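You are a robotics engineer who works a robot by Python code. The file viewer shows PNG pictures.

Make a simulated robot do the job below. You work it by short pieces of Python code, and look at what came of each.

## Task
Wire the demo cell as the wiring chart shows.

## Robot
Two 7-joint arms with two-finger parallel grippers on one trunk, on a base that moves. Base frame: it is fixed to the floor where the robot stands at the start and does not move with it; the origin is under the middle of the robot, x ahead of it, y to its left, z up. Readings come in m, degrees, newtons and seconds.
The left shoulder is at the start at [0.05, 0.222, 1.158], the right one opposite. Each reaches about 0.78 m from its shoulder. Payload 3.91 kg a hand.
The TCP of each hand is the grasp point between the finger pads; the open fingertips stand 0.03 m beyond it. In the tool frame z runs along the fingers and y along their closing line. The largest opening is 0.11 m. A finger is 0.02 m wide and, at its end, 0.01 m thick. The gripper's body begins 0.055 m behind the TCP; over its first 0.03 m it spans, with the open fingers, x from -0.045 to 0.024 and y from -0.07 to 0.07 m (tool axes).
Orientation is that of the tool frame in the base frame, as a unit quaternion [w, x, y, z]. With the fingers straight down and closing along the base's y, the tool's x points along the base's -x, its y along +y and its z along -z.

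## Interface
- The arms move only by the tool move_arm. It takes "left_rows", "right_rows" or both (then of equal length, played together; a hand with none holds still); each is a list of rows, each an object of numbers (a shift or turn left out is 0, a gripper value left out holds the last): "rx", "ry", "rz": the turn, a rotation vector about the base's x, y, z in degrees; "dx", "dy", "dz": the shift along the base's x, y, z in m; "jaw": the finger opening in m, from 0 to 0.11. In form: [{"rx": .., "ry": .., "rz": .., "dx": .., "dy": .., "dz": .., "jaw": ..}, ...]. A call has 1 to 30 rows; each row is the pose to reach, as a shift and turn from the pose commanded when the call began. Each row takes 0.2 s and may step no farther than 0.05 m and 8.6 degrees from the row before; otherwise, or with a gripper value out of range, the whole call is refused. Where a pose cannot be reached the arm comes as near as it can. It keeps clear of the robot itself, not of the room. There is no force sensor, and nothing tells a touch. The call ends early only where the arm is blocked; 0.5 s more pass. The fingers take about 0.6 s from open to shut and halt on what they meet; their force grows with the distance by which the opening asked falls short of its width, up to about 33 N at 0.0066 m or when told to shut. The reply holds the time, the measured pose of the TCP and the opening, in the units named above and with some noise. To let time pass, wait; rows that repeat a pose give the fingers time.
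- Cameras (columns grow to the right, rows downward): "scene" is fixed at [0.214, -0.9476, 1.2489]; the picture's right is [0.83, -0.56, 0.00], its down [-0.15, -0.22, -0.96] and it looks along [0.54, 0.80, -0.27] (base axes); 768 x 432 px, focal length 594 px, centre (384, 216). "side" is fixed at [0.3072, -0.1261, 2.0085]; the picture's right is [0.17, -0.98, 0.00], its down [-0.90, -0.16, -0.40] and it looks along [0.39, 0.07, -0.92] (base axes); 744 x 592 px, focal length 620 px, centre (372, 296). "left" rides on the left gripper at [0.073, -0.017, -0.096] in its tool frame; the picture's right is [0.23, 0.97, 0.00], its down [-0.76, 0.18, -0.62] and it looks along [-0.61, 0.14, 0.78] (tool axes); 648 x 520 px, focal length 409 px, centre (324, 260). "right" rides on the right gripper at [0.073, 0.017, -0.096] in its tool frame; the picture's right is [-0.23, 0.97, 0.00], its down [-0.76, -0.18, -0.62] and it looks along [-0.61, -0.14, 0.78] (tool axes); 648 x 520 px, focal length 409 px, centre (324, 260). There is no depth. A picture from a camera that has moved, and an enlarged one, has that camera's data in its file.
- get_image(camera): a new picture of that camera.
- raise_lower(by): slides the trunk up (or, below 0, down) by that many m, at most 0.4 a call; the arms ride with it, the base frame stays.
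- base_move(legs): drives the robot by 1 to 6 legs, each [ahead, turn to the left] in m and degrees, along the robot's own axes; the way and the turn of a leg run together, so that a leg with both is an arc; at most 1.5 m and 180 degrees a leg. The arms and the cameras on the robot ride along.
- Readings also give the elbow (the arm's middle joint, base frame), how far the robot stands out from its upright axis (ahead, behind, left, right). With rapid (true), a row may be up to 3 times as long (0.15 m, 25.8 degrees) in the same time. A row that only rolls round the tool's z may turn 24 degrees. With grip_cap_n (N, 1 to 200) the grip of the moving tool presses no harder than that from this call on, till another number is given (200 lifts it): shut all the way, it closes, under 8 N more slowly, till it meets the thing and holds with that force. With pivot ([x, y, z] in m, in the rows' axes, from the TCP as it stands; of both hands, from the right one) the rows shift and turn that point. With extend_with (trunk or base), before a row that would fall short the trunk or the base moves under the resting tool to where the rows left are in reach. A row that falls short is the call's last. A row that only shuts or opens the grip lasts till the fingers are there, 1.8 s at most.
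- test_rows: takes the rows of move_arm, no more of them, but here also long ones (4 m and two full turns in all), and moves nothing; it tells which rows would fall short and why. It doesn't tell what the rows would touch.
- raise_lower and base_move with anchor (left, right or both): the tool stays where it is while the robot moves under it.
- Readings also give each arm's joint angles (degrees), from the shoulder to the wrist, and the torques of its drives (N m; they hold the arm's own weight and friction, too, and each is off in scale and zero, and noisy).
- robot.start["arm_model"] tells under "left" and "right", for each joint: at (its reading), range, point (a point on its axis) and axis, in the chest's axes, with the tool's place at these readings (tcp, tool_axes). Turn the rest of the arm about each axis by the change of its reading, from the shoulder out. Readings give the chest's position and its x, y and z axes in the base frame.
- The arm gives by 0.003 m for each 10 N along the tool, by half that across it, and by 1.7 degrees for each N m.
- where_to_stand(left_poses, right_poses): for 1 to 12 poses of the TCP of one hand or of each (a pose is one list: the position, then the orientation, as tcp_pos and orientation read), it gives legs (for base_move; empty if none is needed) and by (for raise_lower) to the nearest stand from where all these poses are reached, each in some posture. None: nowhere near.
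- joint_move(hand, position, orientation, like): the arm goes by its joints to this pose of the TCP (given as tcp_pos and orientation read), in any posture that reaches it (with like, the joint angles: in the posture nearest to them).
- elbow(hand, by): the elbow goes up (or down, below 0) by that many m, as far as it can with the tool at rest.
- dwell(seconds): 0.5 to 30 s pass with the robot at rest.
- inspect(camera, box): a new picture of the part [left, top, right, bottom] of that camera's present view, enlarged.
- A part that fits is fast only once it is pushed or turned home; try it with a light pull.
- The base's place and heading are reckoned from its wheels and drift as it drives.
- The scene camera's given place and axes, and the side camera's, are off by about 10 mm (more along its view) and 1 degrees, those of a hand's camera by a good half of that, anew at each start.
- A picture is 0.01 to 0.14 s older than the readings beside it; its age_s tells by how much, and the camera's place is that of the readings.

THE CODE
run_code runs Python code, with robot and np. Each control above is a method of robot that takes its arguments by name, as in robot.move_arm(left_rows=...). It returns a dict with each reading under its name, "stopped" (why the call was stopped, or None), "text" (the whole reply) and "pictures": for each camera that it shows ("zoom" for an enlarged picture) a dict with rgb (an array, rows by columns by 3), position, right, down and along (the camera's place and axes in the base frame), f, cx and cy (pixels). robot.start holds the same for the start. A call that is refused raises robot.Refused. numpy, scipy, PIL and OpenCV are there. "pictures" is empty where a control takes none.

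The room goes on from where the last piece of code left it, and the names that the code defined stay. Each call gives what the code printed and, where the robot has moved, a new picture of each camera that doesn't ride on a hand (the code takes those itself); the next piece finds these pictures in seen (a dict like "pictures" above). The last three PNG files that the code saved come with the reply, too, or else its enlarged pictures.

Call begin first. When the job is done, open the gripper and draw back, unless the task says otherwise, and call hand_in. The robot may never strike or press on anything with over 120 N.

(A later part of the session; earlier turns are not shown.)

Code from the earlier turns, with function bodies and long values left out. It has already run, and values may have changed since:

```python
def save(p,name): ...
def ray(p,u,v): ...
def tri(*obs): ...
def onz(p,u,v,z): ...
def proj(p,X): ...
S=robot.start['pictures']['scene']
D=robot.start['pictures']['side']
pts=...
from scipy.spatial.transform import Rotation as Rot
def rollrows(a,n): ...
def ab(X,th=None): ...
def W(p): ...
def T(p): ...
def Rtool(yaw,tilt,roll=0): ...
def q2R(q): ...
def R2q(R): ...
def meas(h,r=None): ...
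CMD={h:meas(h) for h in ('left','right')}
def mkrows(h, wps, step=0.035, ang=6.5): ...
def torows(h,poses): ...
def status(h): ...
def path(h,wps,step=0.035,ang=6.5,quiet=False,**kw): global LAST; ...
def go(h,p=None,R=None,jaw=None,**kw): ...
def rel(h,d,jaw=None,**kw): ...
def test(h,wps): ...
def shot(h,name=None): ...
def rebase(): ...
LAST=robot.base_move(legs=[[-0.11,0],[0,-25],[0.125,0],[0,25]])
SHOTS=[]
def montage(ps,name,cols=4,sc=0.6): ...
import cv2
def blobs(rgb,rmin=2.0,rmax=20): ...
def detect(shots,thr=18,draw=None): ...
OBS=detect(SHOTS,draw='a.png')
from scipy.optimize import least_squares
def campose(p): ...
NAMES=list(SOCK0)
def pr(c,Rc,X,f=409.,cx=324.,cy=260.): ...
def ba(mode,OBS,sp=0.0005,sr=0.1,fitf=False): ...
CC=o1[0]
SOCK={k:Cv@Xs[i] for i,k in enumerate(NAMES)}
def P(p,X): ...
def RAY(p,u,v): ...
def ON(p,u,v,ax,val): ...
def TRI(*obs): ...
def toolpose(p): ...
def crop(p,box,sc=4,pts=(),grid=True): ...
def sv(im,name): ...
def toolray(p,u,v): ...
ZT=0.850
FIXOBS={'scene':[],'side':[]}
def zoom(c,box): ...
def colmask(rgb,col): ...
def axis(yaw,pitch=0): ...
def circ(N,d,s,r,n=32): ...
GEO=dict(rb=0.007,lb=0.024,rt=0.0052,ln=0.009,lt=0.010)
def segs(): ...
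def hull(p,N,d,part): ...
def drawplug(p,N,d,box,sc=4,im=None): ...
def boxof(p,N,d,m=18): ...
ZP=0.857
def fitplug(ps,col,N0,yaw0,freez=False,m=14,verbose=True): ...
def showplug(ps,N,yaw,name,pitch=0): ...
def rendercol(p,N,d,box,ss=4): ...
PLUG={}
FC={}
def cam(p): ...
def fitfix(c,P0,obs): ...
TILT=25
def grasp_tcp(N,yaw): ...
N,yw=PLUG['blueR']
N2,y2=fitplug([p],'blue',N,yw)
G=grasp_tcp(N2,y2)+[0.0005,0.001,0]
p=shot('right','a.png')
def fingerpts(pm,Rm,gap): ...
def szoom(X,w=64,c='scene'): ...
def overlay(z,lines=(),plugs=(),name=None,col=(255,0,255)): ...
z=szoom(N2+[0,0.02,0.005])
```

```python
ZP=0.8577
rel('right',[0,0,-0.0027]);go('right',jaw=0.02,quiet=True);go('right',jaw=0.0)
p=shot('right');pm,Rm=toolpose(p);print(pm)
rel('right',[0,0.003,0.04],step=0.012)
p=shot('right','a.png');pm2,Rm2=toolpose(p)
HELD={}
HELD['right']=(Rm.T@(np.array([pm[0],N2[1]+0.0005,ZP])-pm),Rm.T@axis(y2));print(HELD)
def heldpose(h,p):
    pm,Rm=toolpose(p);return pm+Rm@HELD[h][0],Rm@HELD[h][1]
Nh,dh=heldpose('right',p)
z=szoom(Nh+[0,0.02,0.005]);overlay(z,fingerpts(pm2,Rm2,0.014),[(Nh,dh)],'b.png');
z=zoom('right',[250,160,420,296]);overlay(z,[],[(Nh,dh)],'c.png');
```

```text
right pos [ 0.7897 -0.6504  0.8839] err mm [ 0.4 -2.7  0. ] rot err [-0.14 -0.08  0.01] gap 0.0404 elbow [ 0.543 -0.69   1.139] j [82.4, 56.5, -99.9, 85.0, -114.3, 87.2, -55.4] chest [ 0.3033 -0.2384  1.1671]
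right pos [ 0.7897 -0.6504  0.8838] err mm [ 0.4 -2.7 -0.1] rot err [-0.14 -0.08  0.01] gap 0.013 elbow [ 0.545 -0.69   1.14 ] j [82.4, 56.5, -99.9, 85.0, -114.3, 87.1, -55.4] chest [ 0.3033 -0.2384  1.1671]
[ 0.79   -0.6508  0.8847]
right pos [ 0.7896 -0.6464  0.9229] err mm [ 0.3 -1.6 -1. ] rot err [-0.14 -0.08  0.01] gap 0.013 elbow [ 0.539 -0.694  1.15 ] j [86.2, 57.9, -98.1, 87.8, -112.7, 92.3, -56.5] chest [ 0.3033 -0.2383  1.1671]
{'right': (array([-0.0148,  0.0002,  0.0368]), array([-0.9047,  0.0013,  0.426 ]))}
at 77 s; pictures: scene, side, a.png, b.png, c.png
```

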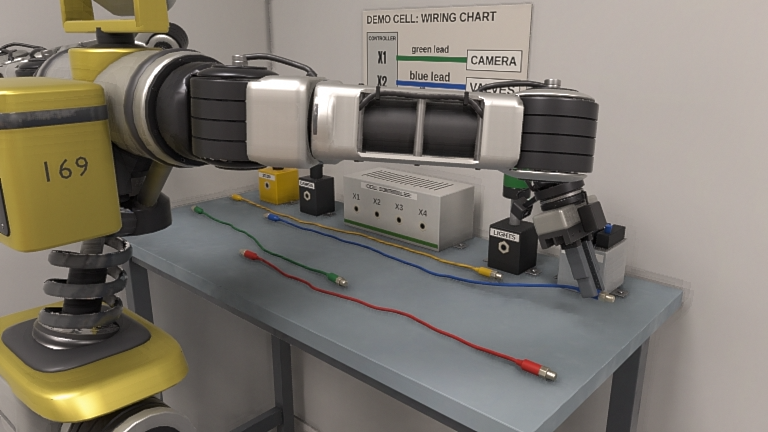

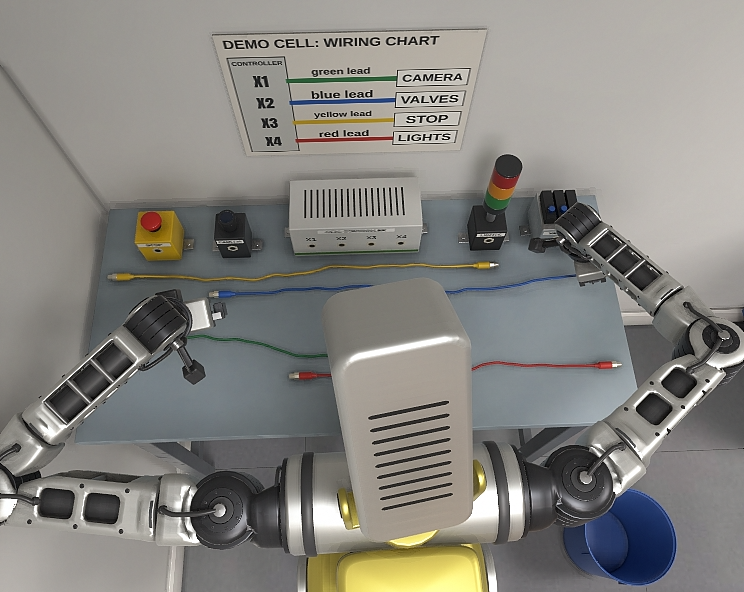

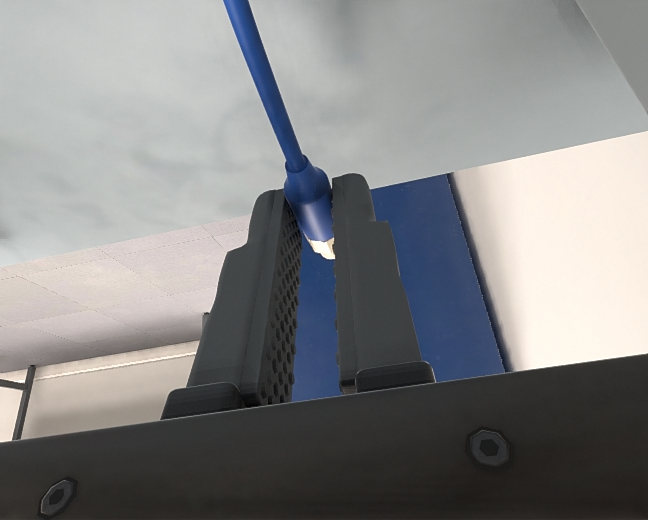

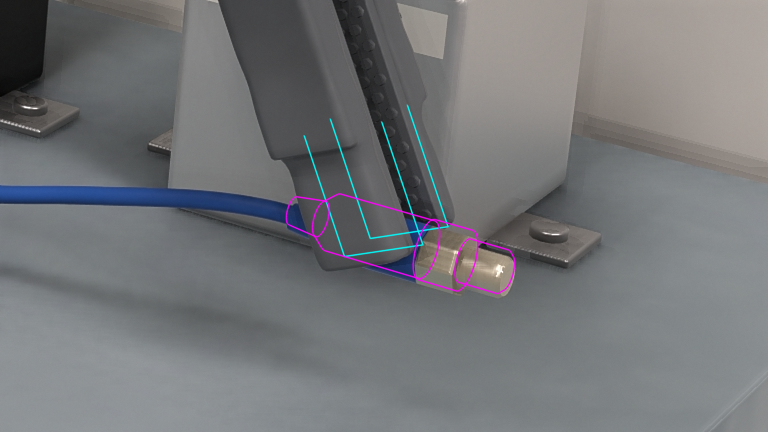

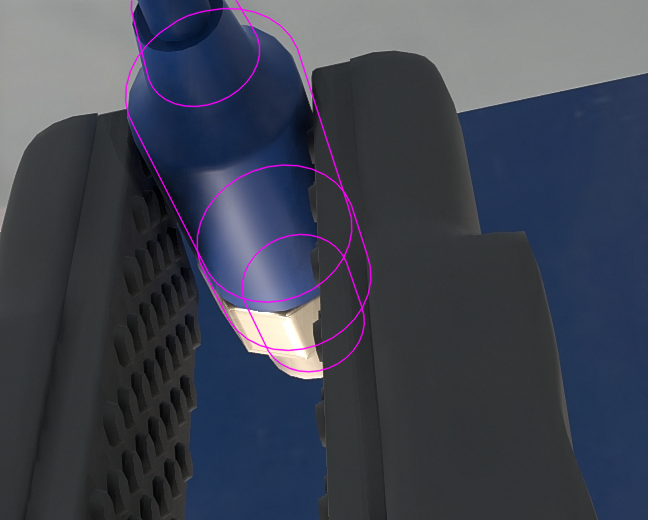

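```python
HELD['right']=(np.array([-0.0155,0.0,0.0365]),np.array([-np.cos(np.radians(25)),0,np.sin(np.radians(25))]))
def tcp_for(h,Nt,yaw=0,tilt=None):
    R=Rtool(yaw,TILT if tilt is None else tilt);return np.asarray(Nt)-R@HELD[h][0],R
sk='VALVES'
p1_,R1=tcp_for('right',[0.78,-0.61,0.90],-45);p2_,R2=tcp_for('right',SOCK[sk]+[-0.06,0,0]);p3_,_=tcp_for('right',SOCK[sk]+[-0.025,0,0])
path('right',[(p1_,R1,None),(p2_,R2,None),(p3_,R2,None)],step=0.02,ang=5)
def look(h,sk,names=('a.png','b.png','c.png')):
    p=shot(h);Nh,dh=heldpose(h,p);print('nut-socket mm',(Nh-SOCK[sk])*1e3,'axis',dh)
    ring=[circ(SOCK[sk],np.array([1.,0,0]),0,0.0054)]
    overlay(p,ring,[(Nh,dh)],names[0])
    z=szoom(SOCK[sk]+[-0.02,0,0.005]);overlay(z,ring+list(fingerpts(*toolpose(p),0.014)),[(Nh,dh)],names[1])
    u,v=P(p,Nh+dh*0.005);zz=zoom(h,[u-80,v-64,u+80,v+64]);overlay(zz,ring,[(Nh,dh)],names[2])
    return p,z,zz
p,z,zz=look('right',sk)
```

```text
right pos [ 0.8183 -0.6004  0.9208] err mm [-0.9 -0.7 -0.7] rot err [-0.08 -0.32  0.09] gap 0.013 elbow [ 0.491 -0.724  1.163] j [87.6, 69.3, -101.4, 98.6, -108.3, 55.6, -142.8] chest [ 0.3041 -0.2377  1.1704]
nut-socket mm [-24.3618  -1.185    0.9999] axis [1.    0.002 0.003]
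at 82 s; pictures: scene, side, a.png, b.png, c.png
```

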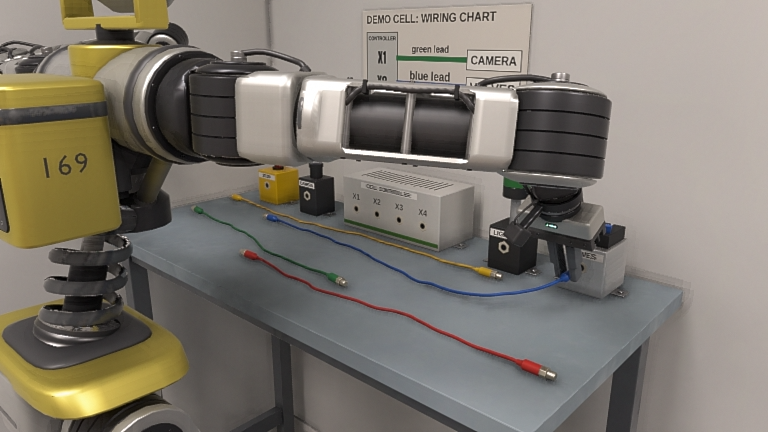

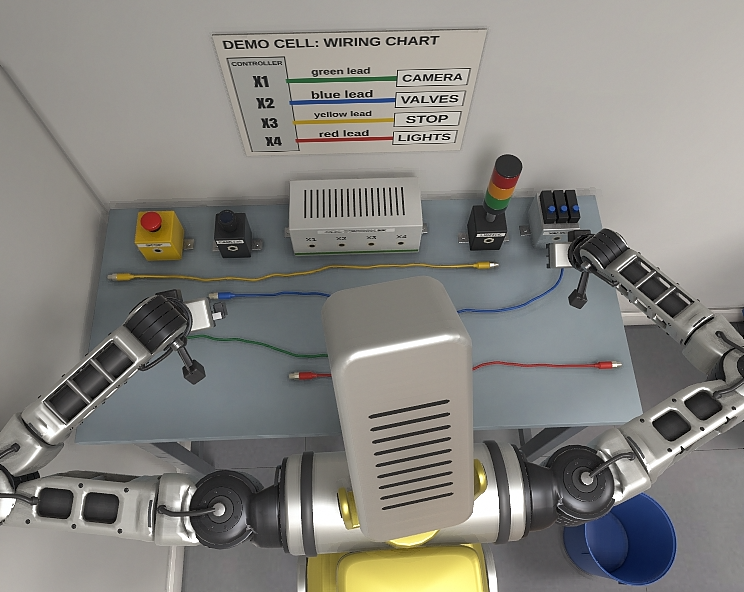

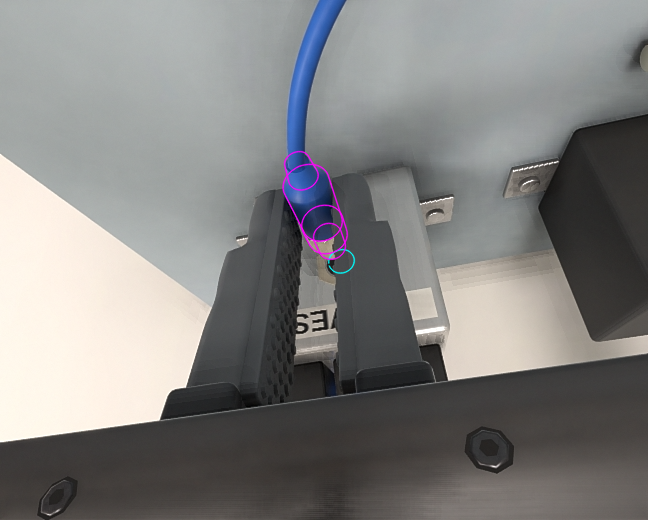

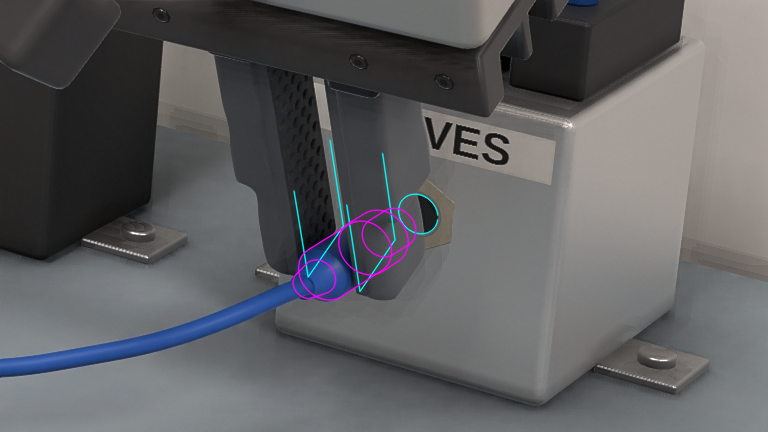

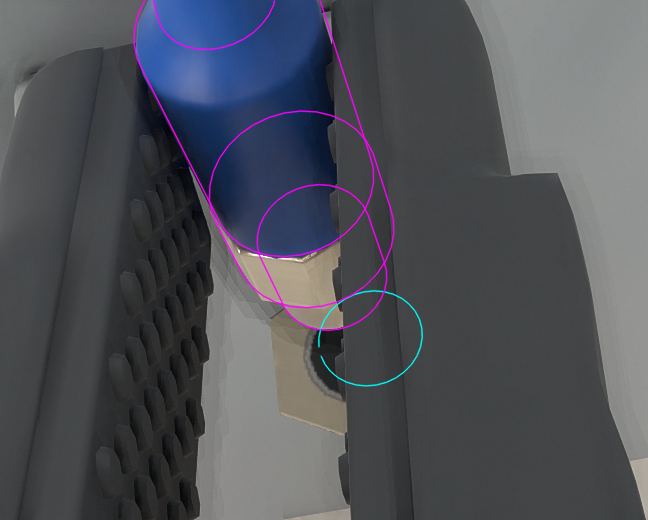

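```python
REF={'VALVES':13,'LIGHTS':16,'CAM':6,'STOP':3,'X1':10,'X2':20,'X3':20,'X4':18}
RES=0.00025
def ortho(p,C,hw=0.04,lo=-0.04,hi=0.035,mask=None):
    bs=np.arange(hw,-hw,-RES);zs=np.arange(hi,lo,-RES);Bm,Zm=np.meshgrid(bs,zs)
    X=np.stack([np.full_like(Bm,C[0]),C[1]+Bm,C[2]+Zm],-1);uv=(P(p,X)-0.5).astype(np.float32)
    im=cv2.remap(p['rgb'],uv[...,0],uv[...,1],cv2.INTER_CUBIC)
    m=np.ones(p['rgb'].shape[:2],np.uint8) if mask is None else mask
    return im,cv2.remap(m,uv[...,0],uv[...,1],cv2.INTER_NEAREST)
OPENMASK={'right':[[(0,362),(55,282),(88,268),(125,215),(150,214),(176,262),(112,432),(0,442)],[(489,138),(530,134),(565,175),(605,176),(648,220),(648,360),(585,365),(488,203)],[(0,437),(648,349),(648,520),(0,520)]],
 'left':[[(0,232),(65,164),(98,160),(130,128),(161,133),(163,190),(98,292),(0,280)],[(460,198),(490,200),(510,243),(533,253),(592,365),(478,356),(438,242)],[(0,270),(606,362),(648,420),(648,520),(0,520)]]}
SHUTMASK={'right':[[(252,187),(290,183),(305,235),(299,408),(158,422),(162,386),(187,378),(222,248),(243,238)],[(328,170),(370,169),(380,216),(397,218),(427,358),(440,360),(440,392),(336,397),(331,260)],OPENMASK['right'][2]]}
def polymask(polys):
    m=np.ones((520,648),np.uint8)
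    for q in polys: cv2.fillPoly(m,[np.array(q,np.int32)],0)
    return m
TEX={}
for k,i in REF.items():
    ob=[o for o in OBS if o[0]==i and o[1]==k][0];C=ON(SHOTS[i],ob[2],ob[3],0,SOCK[k][0])
    hw={'VALVES':0.032,'LIGHTS':0.028,'CAM':0.024,'STOP':0.032}.get(k,0.075)
    TEX[k]=(hw,0.05 if k[0]=='X' else 0.031)+ortho(SHOTS[i],C,hw,-0.04,0.05 if k[0]=='X' else 0.031,mask=polymask(OPENMASK[SHOTS[i]['hand']]))
def feat(im,m):
    g=cv2.cvtColor(im,cv2.COLOR_RGB2GRAY).astype(np.float32);g=cv2.GaussianBlur(g,(0,0),1.5)
    m=cv2.erode(m,np.ones((7,7),np.uint8)).astype(np.float32)
    return np.stack([cv2.Sobel(g,cv2.CV_32F,1,0),cv2.Sobel(g,cv2.CV_32F,0,1)],-1)*m[...,None],m
def register(h,p,sk,name=None,R_=14):
    m=polymask(SHUTMASK[h]);Nh,dh=heldpose(h,p)
    for part in segs():
        q=hull(p,Nh,dh,part);cv2.fillConvexPoly(m,np.round(q).astype(np.int32),0);cv2.polylines(m,[np.round(q).astype(np.int32)],True,0,5)
    hw,hi,ri,rm=TEX[sk];ci,cm=ortho(p,SOCK[sk],hw,-0.04,hi,mask=m)
    fr,mr=feat(ri,rm);fc,mc=feat(ci,cm);sc=np.zeros((2*R_+1,2*R_+1))
    for i in range(-R_,R_+1):
        for j in range(-R_,R_+1):
            a=np.roll(fr,(i,j),(0,1));mm=np.roll(mr,(i,j),(0,1))*mc
            a=a*mm[...,None];b=fc*mm[...,None];sc[i+R_,j+R_]=(a*b).sum()/np.sqrt((a*a).sum()*(b*b).sum()+1e-9)
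    i,j=np.unravel_index(sc.argmax(),sc.shape);di=dj=0
    if 0<i<2*R_: di=(sc[i-1,j]-sc[i+1,j])/(2*(sc[i-1,j]-2*sc[i,j]+sc[i+1,j]))
    if 0<j<2*R_: dj=(sc[i,j-1]-sc[i,j+1])/(2*(sc[i,j-1]-2*sc[i,j]+sc[i,j+1]))
    off=np.array([0,-(j+dj-R_)*RES,-(i+di-R_)*RES])   # where the socket appears, relative to the map
    if name:
        rr=np.roll(ri,(i-R_,j-R_),(0,1));sv(cv2.resize(np.hstack([ci*cm[...,None],(ci//2+rr//2)]),None,fx=1.3,fy=1.3),name)
    e=Nh-(SOCK[sk]+off)
    print('ncc %.2f'%sc.max(),'off',np.round(off*1e3,2),'nut-socket',np.round(e*1e3,2),'tip',np.round((e+dh*0.01)*1e3,2))
    return e+dh*0.01
register('right',p,'VALVES','a.png')
ims=[cv2.resize(TEX[k][2]*TEX[k][3][...,None],None,fx=0.6,fy=0.6) for k in NAMES]
sv(np.hstack([np.pad(i,((0,220-i.shape[0]),(0,4),(0,0))) for i in ims]),'b.png')
```

```text
ncc 0.94 off [ 0.   -0.84  1.  ] nut-socket [-24.36  -0.35  -0.  ] tip [-14.36  -0.33   0.03]
at 82 s; pictures: a.png
```

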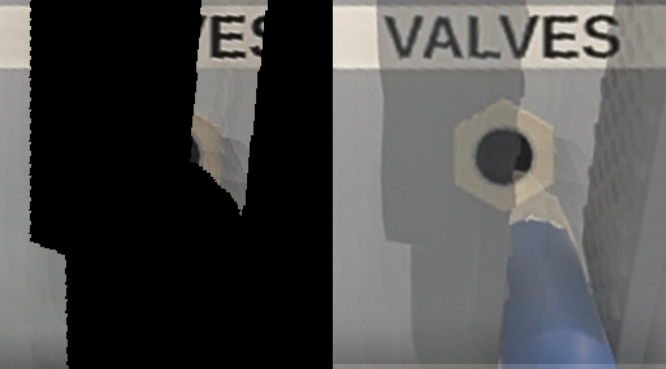

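```python
AM=robot.start['arm_model']
def fk(h,q):
    m=AM[h];R=np.eye(3);t=np.zeros(3);axs=[];pts_=[]
    for i in range(7):
        a=np.array(m['axis'][i]);a/=np.linalg.norm(a);p0=np.array(m['point'][i])
        axs.append(R@a);pts_.append(R@p0+t)
        Ri=Rot.from_rotvec(a*np.radians(q[i]-m['at'][i])).as_matrix()
        t=R@(p0-Ri@p0)+t;R=R@Ri
    return R@np.array(m['tcp'])+t,R@np.array(m['tool_axes']).T,np.array(axs),np.array(pts_)
def force(h,r0,r1=None):
    r1=r1 or LAST
    p,R,ax,pt=fk(h,r1[h+'_joint angles']);X=p+R@np.array([-0.0155,0,0.0365])
    J=np.cross(ax,X-pt);dt=np.array(r1[h+'_joint torques'])-np.array(r0[h+'_joint torques'])
    w=1/np.array([.6,.6,.4,.4,.15,.15,.15]);F=np.linalg.lstsq(J*w[:,None],dt*w,rcond=None)[0]
    return np.round(T(np.array(r1['chest axes']).T@F),1)   # force that the hand exerts
rel('right',[0.011,0.0003,0],step=0.004)
p=shot('right');e=register('right',p,'VALVES');r0=LAST
print(LAST['right_joint torques'])
p,z,zz=look('right',sk)
```

```text
right pos [ 0.8309 -0.6002  0.9222] err mm [ 0.7 -0.8  0.7] rot err [-0.06 -0.19  0.08] gap 0.013 elbow [ 0.496 -0.722  1.163] j [87.5, 67.5, -101.0, 95.8, -107.2, 55.5, -144.0] chest [ 0.3043 -0.2376  1.1704]
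ncc 0.90 off [ 0.   -0.9   1.14] nut-socket [-13.9   -0.35   0.54] tip [-3.9  -0.33  0.55]
[10.3, 1.42, 6.07, 0.28, -0.33, -0.21, 0.09]
nut-socket mm [-13.901   -1.2497   1.6726] axis [1.     0.0021 0.0015]
at 83 s; pictures: scene, side, a.png, b.png, c.png
```

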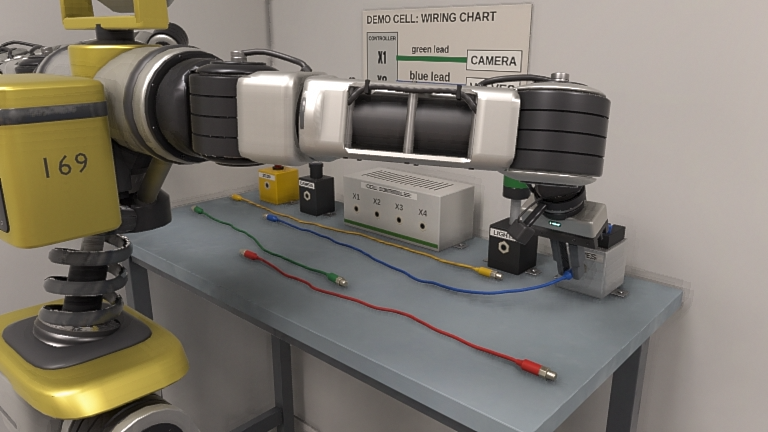

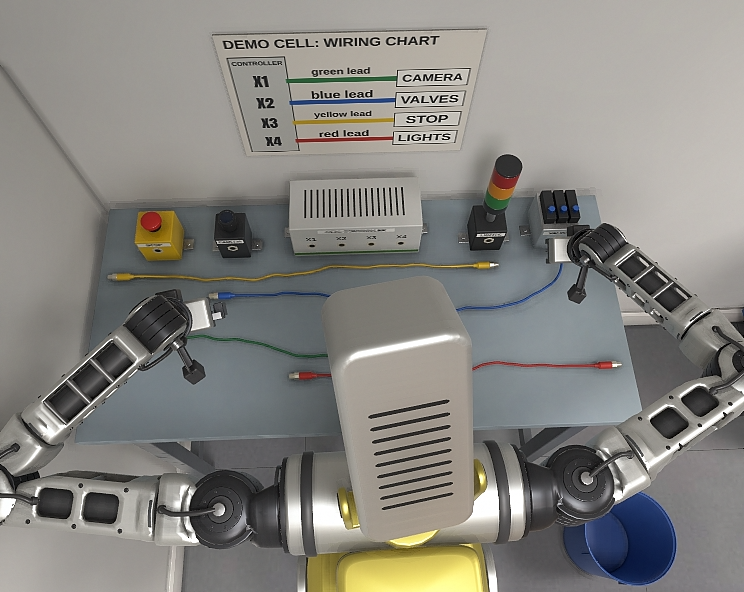

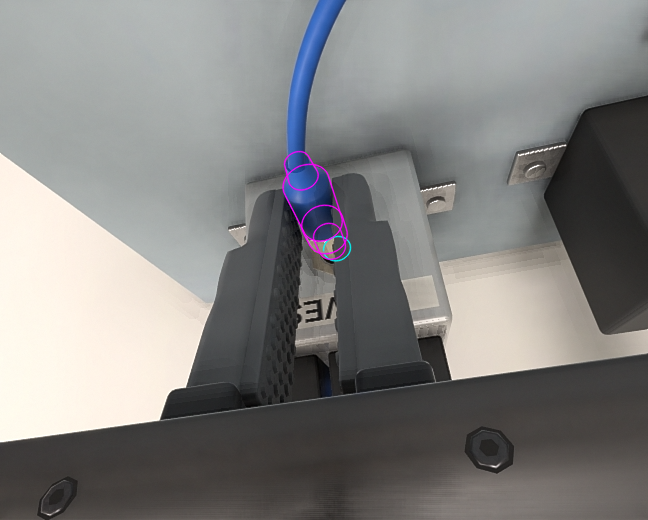

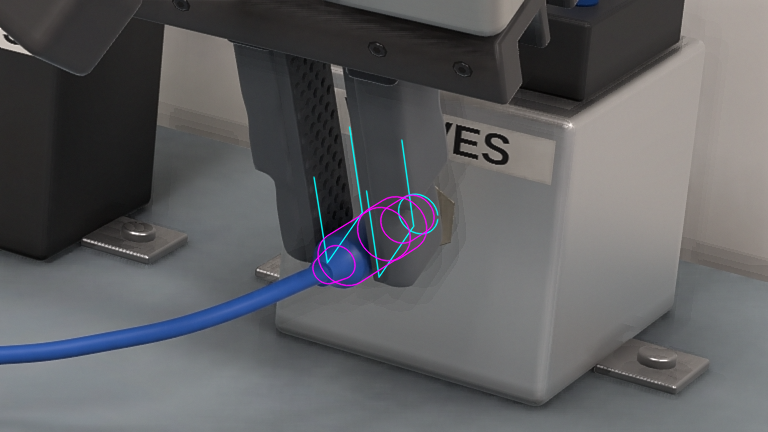

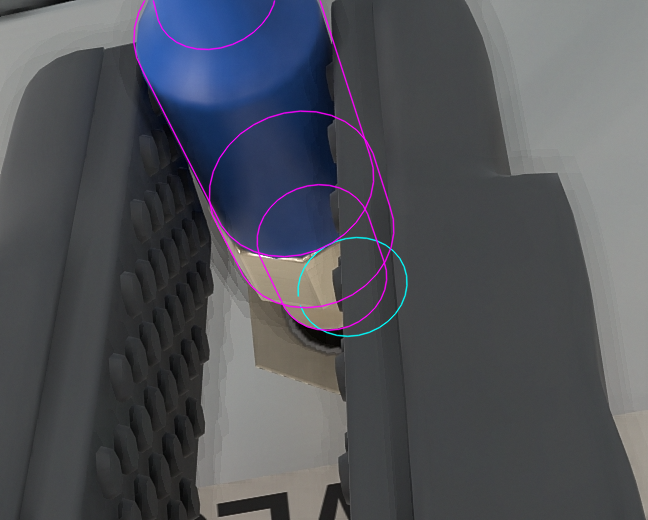

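```python
def stepin(h,sk,d,r0):
    rel(h,d,step=0.002,quiet=True);p=shot(h);pm,Rm=toolpose(p)
    print('cmd nut %.1f'%((CMD[h][0]+CMD[h][1]@HELD[h][0]-SOCK[sk])[0]*1e3),'give',np.round(((pm+meas(h)[0])/2-CMD[h][0])*1e3,1),'rot',np.round(np.degrees(Rot.from_matrix(Rm@CMD[h][1].T).as_rotvec()),2),'F',force(h,r0),'gap',LAST[h+'_finger_gap'],end=' ')
    return register(h,p,sk)
stepin('right',sk,[0.002,0.0003,-0.0005],r0)
for i in range(3):
    stepin('right',sk,[0.003,0,0],r0)
    if force('right',r0)[0]>10: break
p,z,zz=look('right',sk)
```

```text
cmd nut -12.0 give [ 1.  -1.2  0.7] rot [-0.07 -0.17  0.14] F [ 0.7  0.  -0.8] gap 0.013 ncc 0.88 off [0.   0.52 1.8 ] nut-socket [-9.98 -0.88 -1.39] tip [ 0.02 -0.86 -1.36]
cmd nut -9.0 give [-0.8 -0.1  0.6] rot [ 0.02 -0.23  0.25] F [ 0.3 -0.7 -0.2] gap 0.013 ncc 0.91 off [0.   0.48 0.59] nut-socket [-10.56   0.13  -0.05] tip [-0.56  0.18 -0.  ]
cmd nut -6.0 give [-2.9 -0.4  0.2] rot [-0.09  0.07  0.27] F [ 3.  -1.  -0.2] gap 0.013 ncc 0.91 off [ 0.   -0.16  0.24] nut-socket [-8.74  0.18  0.01] tip [ 1.26  0.22 -0.01]
cmd nut -3.0 give [-2.5 -0.6  0.2] rot [-0.12  0.13  0.19] F [ 5.5  0.  -0.7] gap 0.013 ncc 0.89 off [ 0.   -0.24  0.69] nut-socket [-5.98  0.04 -0.38] tip [ 4.02  0.07 -0.4 ]
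nut-socket mm [-5.9803 -0.2025  0.3074] axis [ 1.      0.0033 -0.0023]
at 85 s; pictures: scene, side, a.png, b.png, c.png
```

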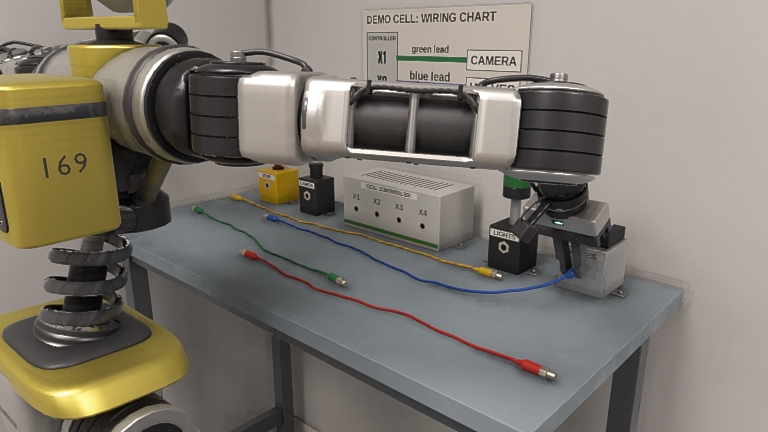

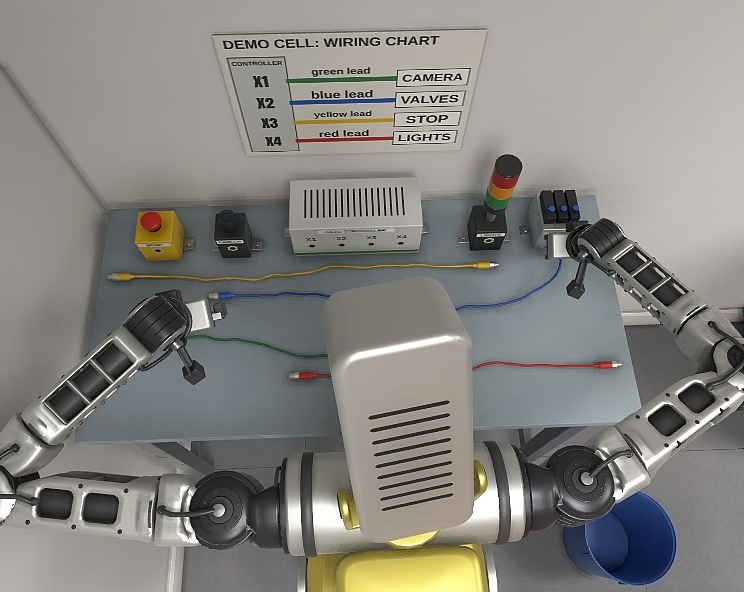

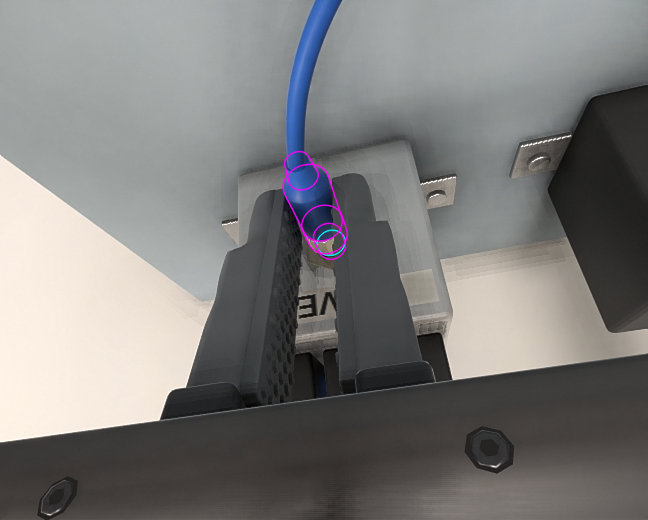

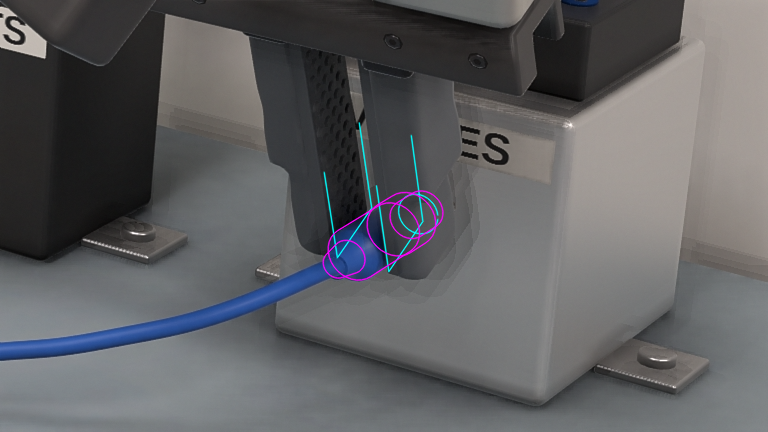

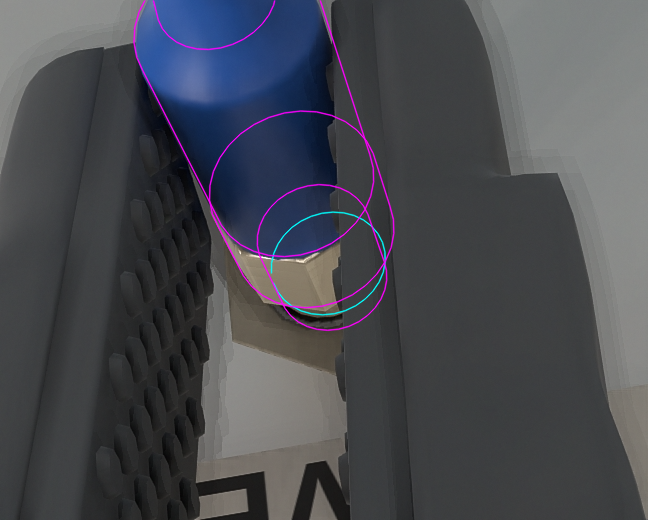

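```python
for i in range(6):
    stepin('right',sk,[0.002,0,0],r0)
    if force('right',r0)[0]>20: break
p,z,zz=look('right',sk)
```

```text
cmd nut -1.0 give [-4.3 -1.   0.5] rot [0.07 0.57 0.09] F [ 9.4 -0.8 -1.3] gap 0.013 ncc 0.88 off [ 0.   -0.41  0.34] nut-socket [-5.33  0.15 -0.12] tip [ 4.67  0.17 -0.22]
cmd nut 1.0 give [-4.6 -0.8  0.9] rot [-0.    0.62  0.07] F [11.7 -1.  -2.1] gap 0.013 ncc 0.87 off [ 0.   -0.37  0.77] nut-socket [-4.37  0.08 -0.24] tip [ 5.63  0.09 -0.35]
cmd nut 3.0 give [-3.2  0.3  0.7] rot [-0.03  0.33  0.03] F [11.2 -0.6 -4.1] gap 0.013 ncc 0.85 off [0.   0.41 1.22] nut-socket [-0.51  0.07 -0.3 ] tip [ 9.49  0.08 -0.36]
cmd nut 5.0 give [-4.3 -0.3  1. ] rot [-0.01  0.39  0.13] F [11.6 -0.5 -3.5] gap 0.013 ncc 0.85 off [0.   0.23 1.22] nut-socket [ 0.17  0.05 -0.37] tip [10.17  0.08 -0.44]
cmd nut 7.0 give [-6.4 -0.3  0.9] rot [-0.05  0.65  0.12] F [15.8 -0.6 -4.2] gap 0.013 ncc 0.84 off [0.   0.2  0.65] nut-socket [-0.3   0.11 -0.19] tip [ 9.7   0.13 -0.3 ]
cmd nut 9.0 give [-8.6 -0.8  0.5] rot [-0.08  0.84  0.11] F [19.7 -0.9 -5.7] gap 0.013 ncc 0.83 off [ 0.   -0.8  -0.68] nut-socket [-0.75  0.17  0.  ] tip [ 9.25  0.19 -0.15]
nut-socket mm [-0.7524 -0.6264 -0.6748] axis [ 0.9999  0.0019 -0.0146]
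at 88 s; pictures: scene, side, a.png, b.png, c.png
```

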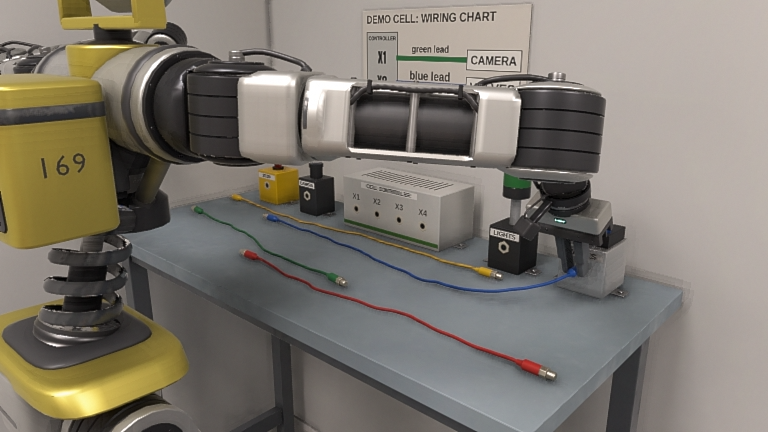

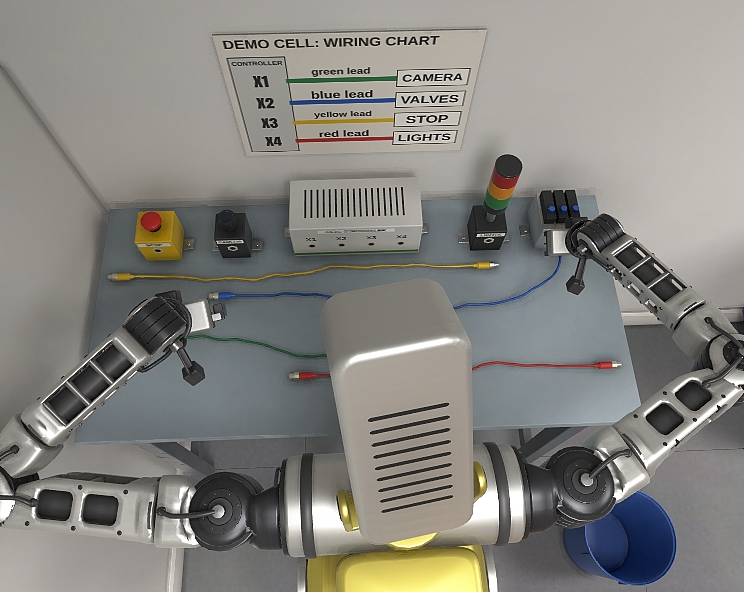

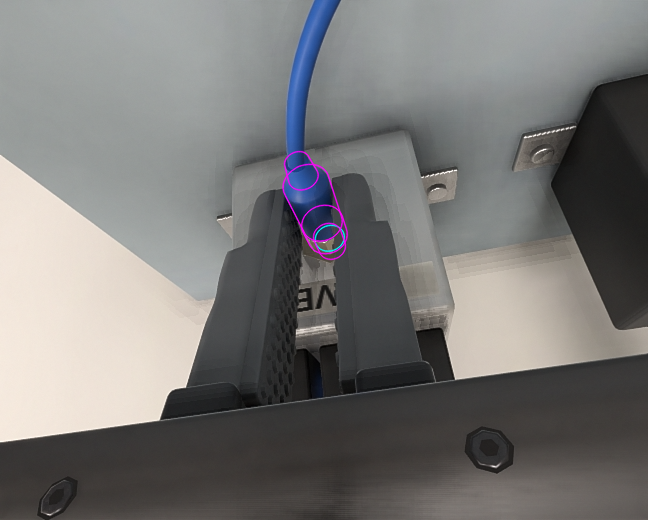

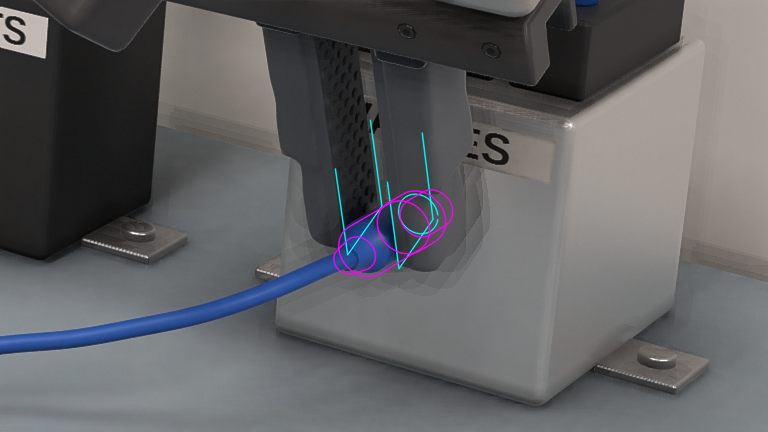

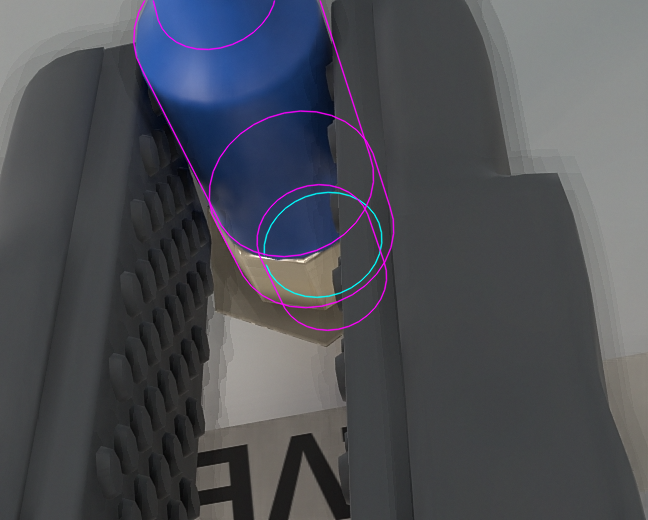

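```python
stepin('right',sk,[-0.009,0,0],r0)
stepin('right',sk,[-0.002,0,0],r0)
stepin('right',sk,[-0.0015,0,0],r0)
stepin('right',sk,[0.0055,0,0],r0)
go('right',jaw=0.035);go('right',jaw=0.035,quiet=True)
rel('right',[-0.025,0,0.05],step=0.015)
rel('right',[-0.07,0,0.03],jaw=0.06)
p=shot('right');X=np.array([1.,0,0])
overlay(szoom(SOCK[sk]+[-0.02,0,0.005]),[],[],'a.png')
overlay(szoom(SOCK[sk]+[-0.02,0,0.005],62,'side'),[],[(SOCK[sk],X)],'b.png')
u,v=P(p,SOCK[sk]-X*0.015);overlay(zoom('right',[u-80,v-64,u+80,v+64]),[],[(SOCK[sk],X)],'c.png');
```

```text
cmd nut 0.0 give [0.5 0.  1.1] rot [-0.01 -0.04  0.13] F [ 0.1 -0.6  0.8] gap 0.013 ncc 0.82 off [0.   0.98 1.79] nut-socket [ 0.11  0.08 -0.32] tip [10.11  0.1  -0.31]
cmd nut -2.0 give [ 2.2 -0.1  0.2] rot [-0.14 -0.22  0.14] F [-3.   0.   1.4] gap 0.013 ncc 0.83 off [0.   0.61 0.36] nut-socket [-0.16  0.06 -0.41] tip [ 9.84  0.09 -0.37]
cmd nut -3.5 give [ 3.6 -0.4  0.6] rot [-0.   -0.53  0.1 ] F [-8.9 -0.7  3.3] gap 0.013 ncc 0.85 off [ 0.   -0.19  1.47] nut-socket [ 0.17  0.06 -0.52] tip [10.16  0.08 -0.43]
cmd nut 2.0 give [-2.  -0.3  0.1] rot [ 0.09 -0.03  0.3 ] F [ 4.  -1.8 -1.5] gap 0.013 ncc 0.86 off [ 0.    0.04 -0.47] nut-socket [-0.64  0.17 -0.2 ] tip [ 9.36  0.22 -0.19]
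right pos [ 0.8478 -0.6003  0.9205] err mm [ 1.6 -1.2 -0.5] rot err [0.05 0.03 0.22] gap 0.0352 elbow [ 0.509 -0.716  1.161] j [86.7, 64.7, -100.2, 91.2, -105.6, 55.2, -146.3] chest [ 0.303  -0.2376  1.1694]
right pos [ 0.8229 -0.6017  0.9719] err mm [ 1.7 -2.6  0.9] rot err [ 0.13 -0.21  0.24] gap 0.0352 elbow [ 0.484 -0.733  1.169] j [91.8, 70.3, -97.2, 99.4, -104.1, 63.1, -145.9] chest [ 0.303  -0.2377  1.1694]
right pos [ 0.7533 -0.6009  1.0009] err mm [ 2.1 -1.9 -0.1] rot err [ 0.12 -0.35  0.25] gap 0.0602 elbow [ 0.427 -0.75   1.172] j [94.3, 82.4, -94.2, 116.3, -104.5, 69.4, -142.3] chest [ 0.3032 -0.2377  1.1694]
at 94 s; pictures: scene, side, a.png, b.png, c.png
```

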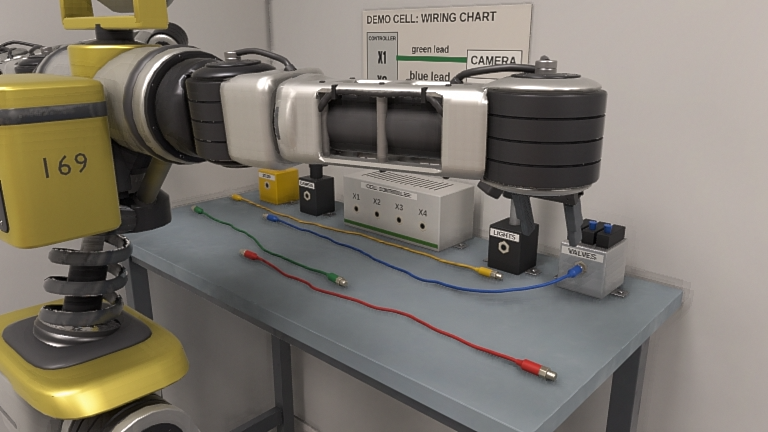

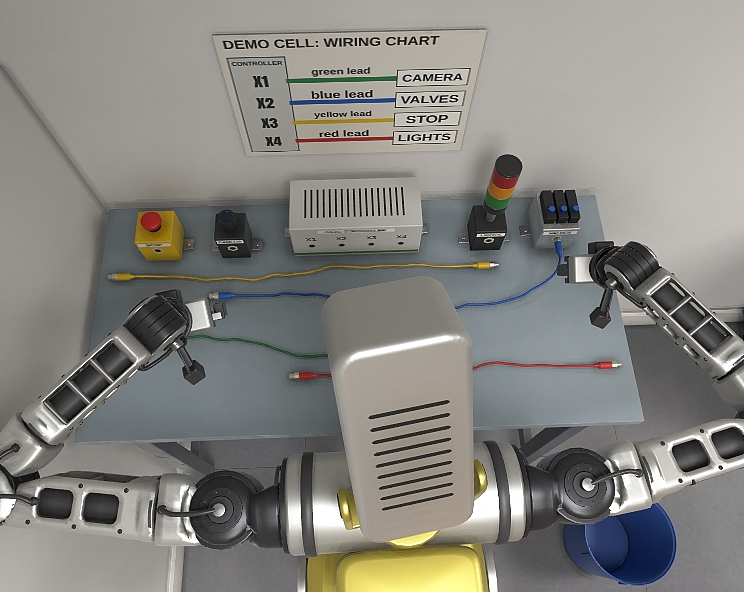

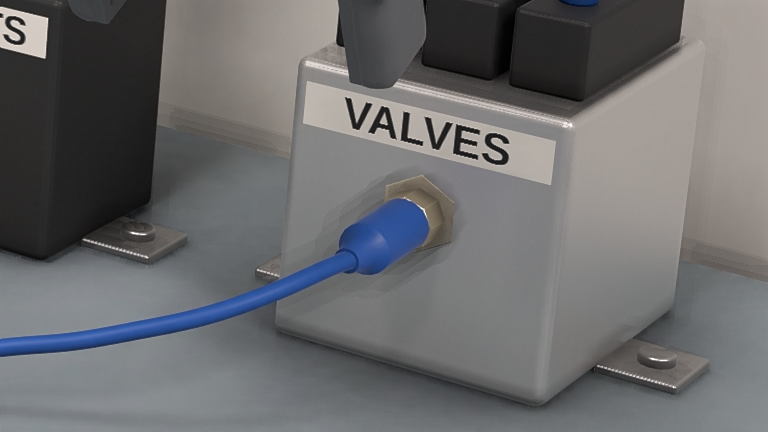

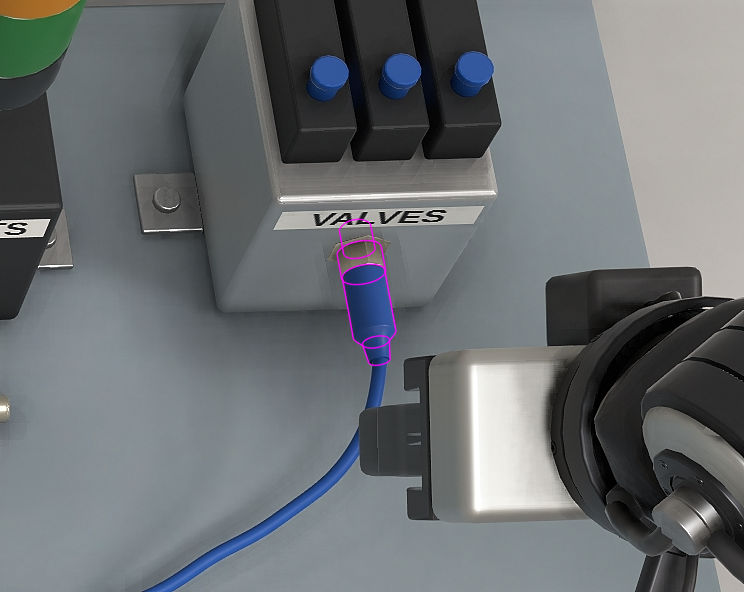

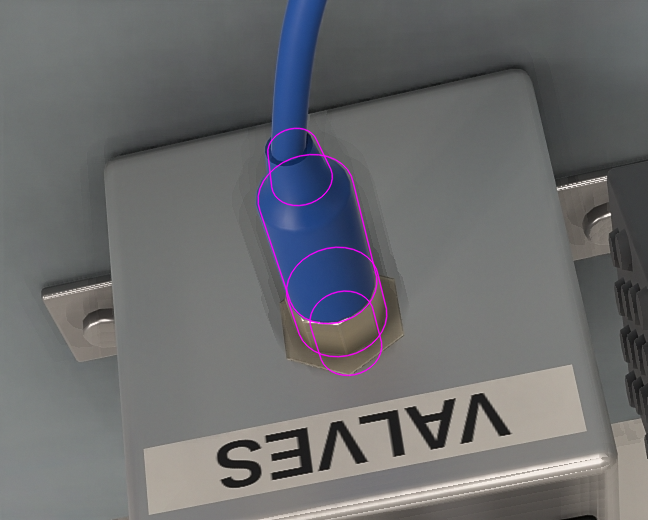

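```python
go('right',[0.64,-0.56,1.08],Rtool(-10,20))
N,yw=PLUG['blueL'];G=grasp_tcp(N,yw)
test('left',[([0.72,0.06,1.0],Rtool(yw,TILT)),(G,Rtool(yw,TILT)),(G+[0,0,0.06],Rtool(yw,TILT)),([0.74,-0.16,0.9206],Rtool(0,TILT)),([0.85,-0.16,0.9206],Rtool(0,TILT))])
path('left',[([0.72,0.06,1.0],Rtool(yw,TILT),0.04),(G+[0,0,0.035],None,0.04)])
p=shot('left','a.png');print(toolpose(p)[0]-CMD['left'][0])
N2,y2=fitplug([p],'blue',[N[0],N[1],ZP],yw);showplug([p],N2,y2,'b.png')
```

```text
right pos [ 0.6421 -0.5591  1.0805] err mm [2.1 0.9 0.5] rot err [-0.01 -0.04  0.2 ] gap 0.0602 elbow [ 0.394 -0.754  1.179] j [103.6, 88.7, -81.5, 136.9, -90.8, 94.6, -121.4] chest [ 0.3031 -0.2378  1.1694]
every row is in reach
left pos [0.7884 0.0667 0.9175] err mm [-1.2 -1.5 -0.8] rot err [0.11 0.41 0.07] gap 0.04 elbow [0.586 0.17  1.169] j [91.2, 40.8, -106.8, 88.1, -105.3, 92.9, -41.5] chest [ 0.3039 -0.2374  1.1696]
[-0.0023 -0.0018 -0.0007]
blue N [0.7866 0.0977 0.8577] yaw 89.3 cost 46.3
at 99 s; pictures: scene, side, a.png, b.png
```

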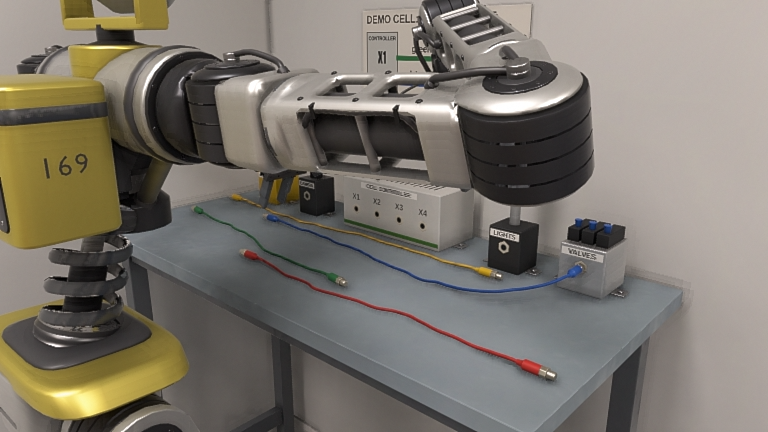

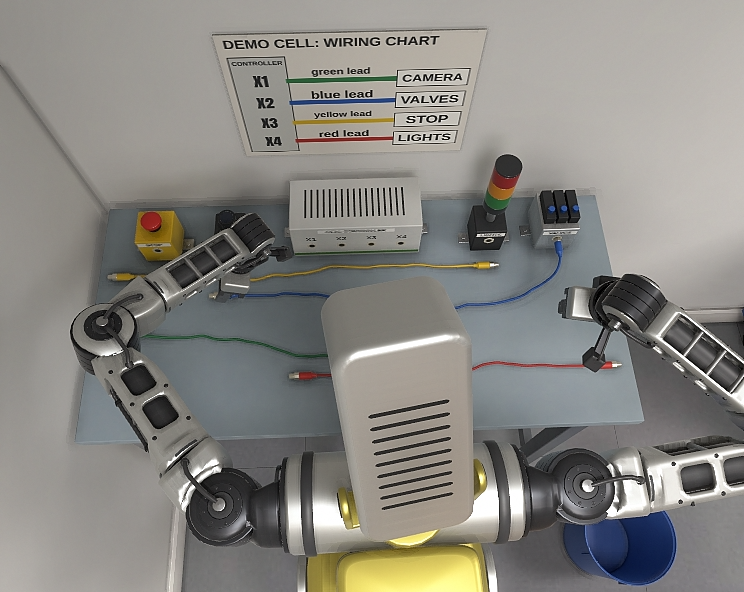

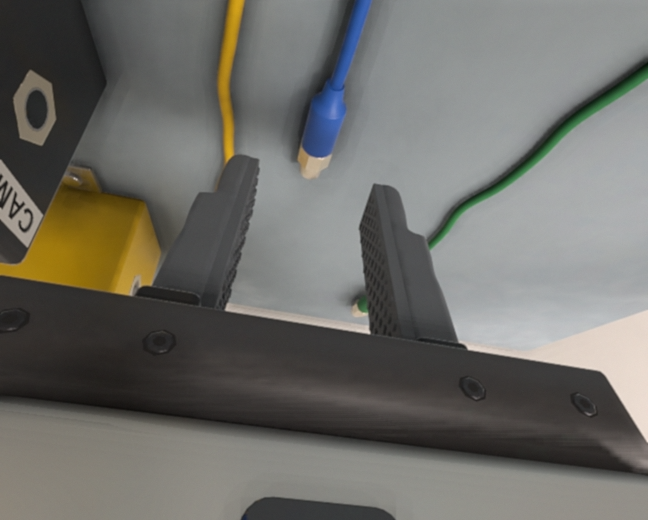

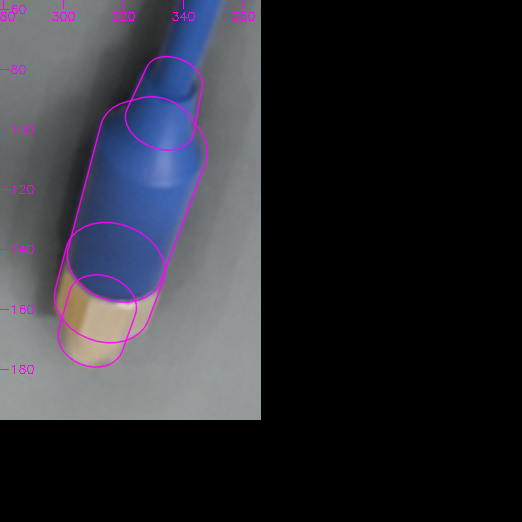

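```python
def descend_grip(h,p,N2,y2,col):
    G=grasp_tcp(N2,y2);pm,Rm=toolpose(p);err=pm-CMD[h][0];err[2]=np.clip((err[2]+meas(h)[0][2]-CMD[h][0][2])/2,-0.001,0.001)
    r0=LAST
    path(h,[(G-err+[0,0,0.012],Rtool(y2,TILT),None),(G-err,None,None)],step=0.01)
    p=shot(h);pm,Rm=toolpose(p);print('F',force(h,r0),'tcp-G',(pm-G)*1e3)
    N3,y3=fitplug([p],col,N2,y2,m=6)
    go(h,jaw=0.02,quiet=True);go(h,jaw=0.0)
    n=Rm.T@(N3-pm);n[1]=0;d=Rm.T@axis(y3);d[1]=0;d/=np.linalg.norm(d)
    HELD[h]=(n,d);print('held',HELD[h])
def showheld(h,names=('a.png','b.png','c.png')):
    p=shot(h,names[0]);Nh,dh=heldpose(h,p)
    z=szoom(Nh-dh*0.02);overlay(z,fingerpts(*toolpose(p),0.014),[(Nh,dh)],names[1])
    u,v=P(p,Nh-dh*0.015);zz=zoom(h,[u-90,v-72,u+90,v+72]);overlay(zz,[],[(Nh,dh)],names[2]);return p
descend_grip('left',p,N2,y2,'blue')
rel('left',[-0.005,-0.005,0.04],step=0.012)
p=showheld('left')
```

```text
left pos [0.7882 0.0695 0.883 ] err mm [-0.4  1.6 -1. ] rot err [0.14 0.26 0.45] gap 0.04 elbow [0.583 0.166 1.153] j [87.5, 39.9, -108.1, 86.4, -108.0, 88.9, -41.6] chest [ 0.3041 -0.2374  1.1695]
F [-0.4 -0.6  0.3] tcp-G [3.0628 1.5399 0.7207]
blue N [0.7878 0.098  0.8577] yaw 89.8 cost 44.2
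left pos [0.7882 0.0694 0.883 ] err mm [-0.4  1.5 -1. ] rot err [ 0.05  0.17 -0.23] gap 0.0123 elbow [0.584 0.169 1.154] j [87.6, 40.1, -108.2, 86.6, -108.2, 88.7, -42.0] chest [ 0.304  -0.2375  1.1695]
held (array([-0.0162,  0.    ,  0.0367]), array([-0.9047,  0.    ,  0.426 ]))
left pos [0.7838 0.063  0.9241] err mm [0.2 0.2 0.1] rot err [ 0.05  0.13 -0.08] gap 0.0123 elbow [0.581 0.172 1.171] j [91.7, 41.5, -106.3, 90.6, -105.7, 93.6, -41.7] chest [ 0.304  -0.2375  1.1695]
at 103 s; pictures: scene, side, a.png, b.png, c.png
```

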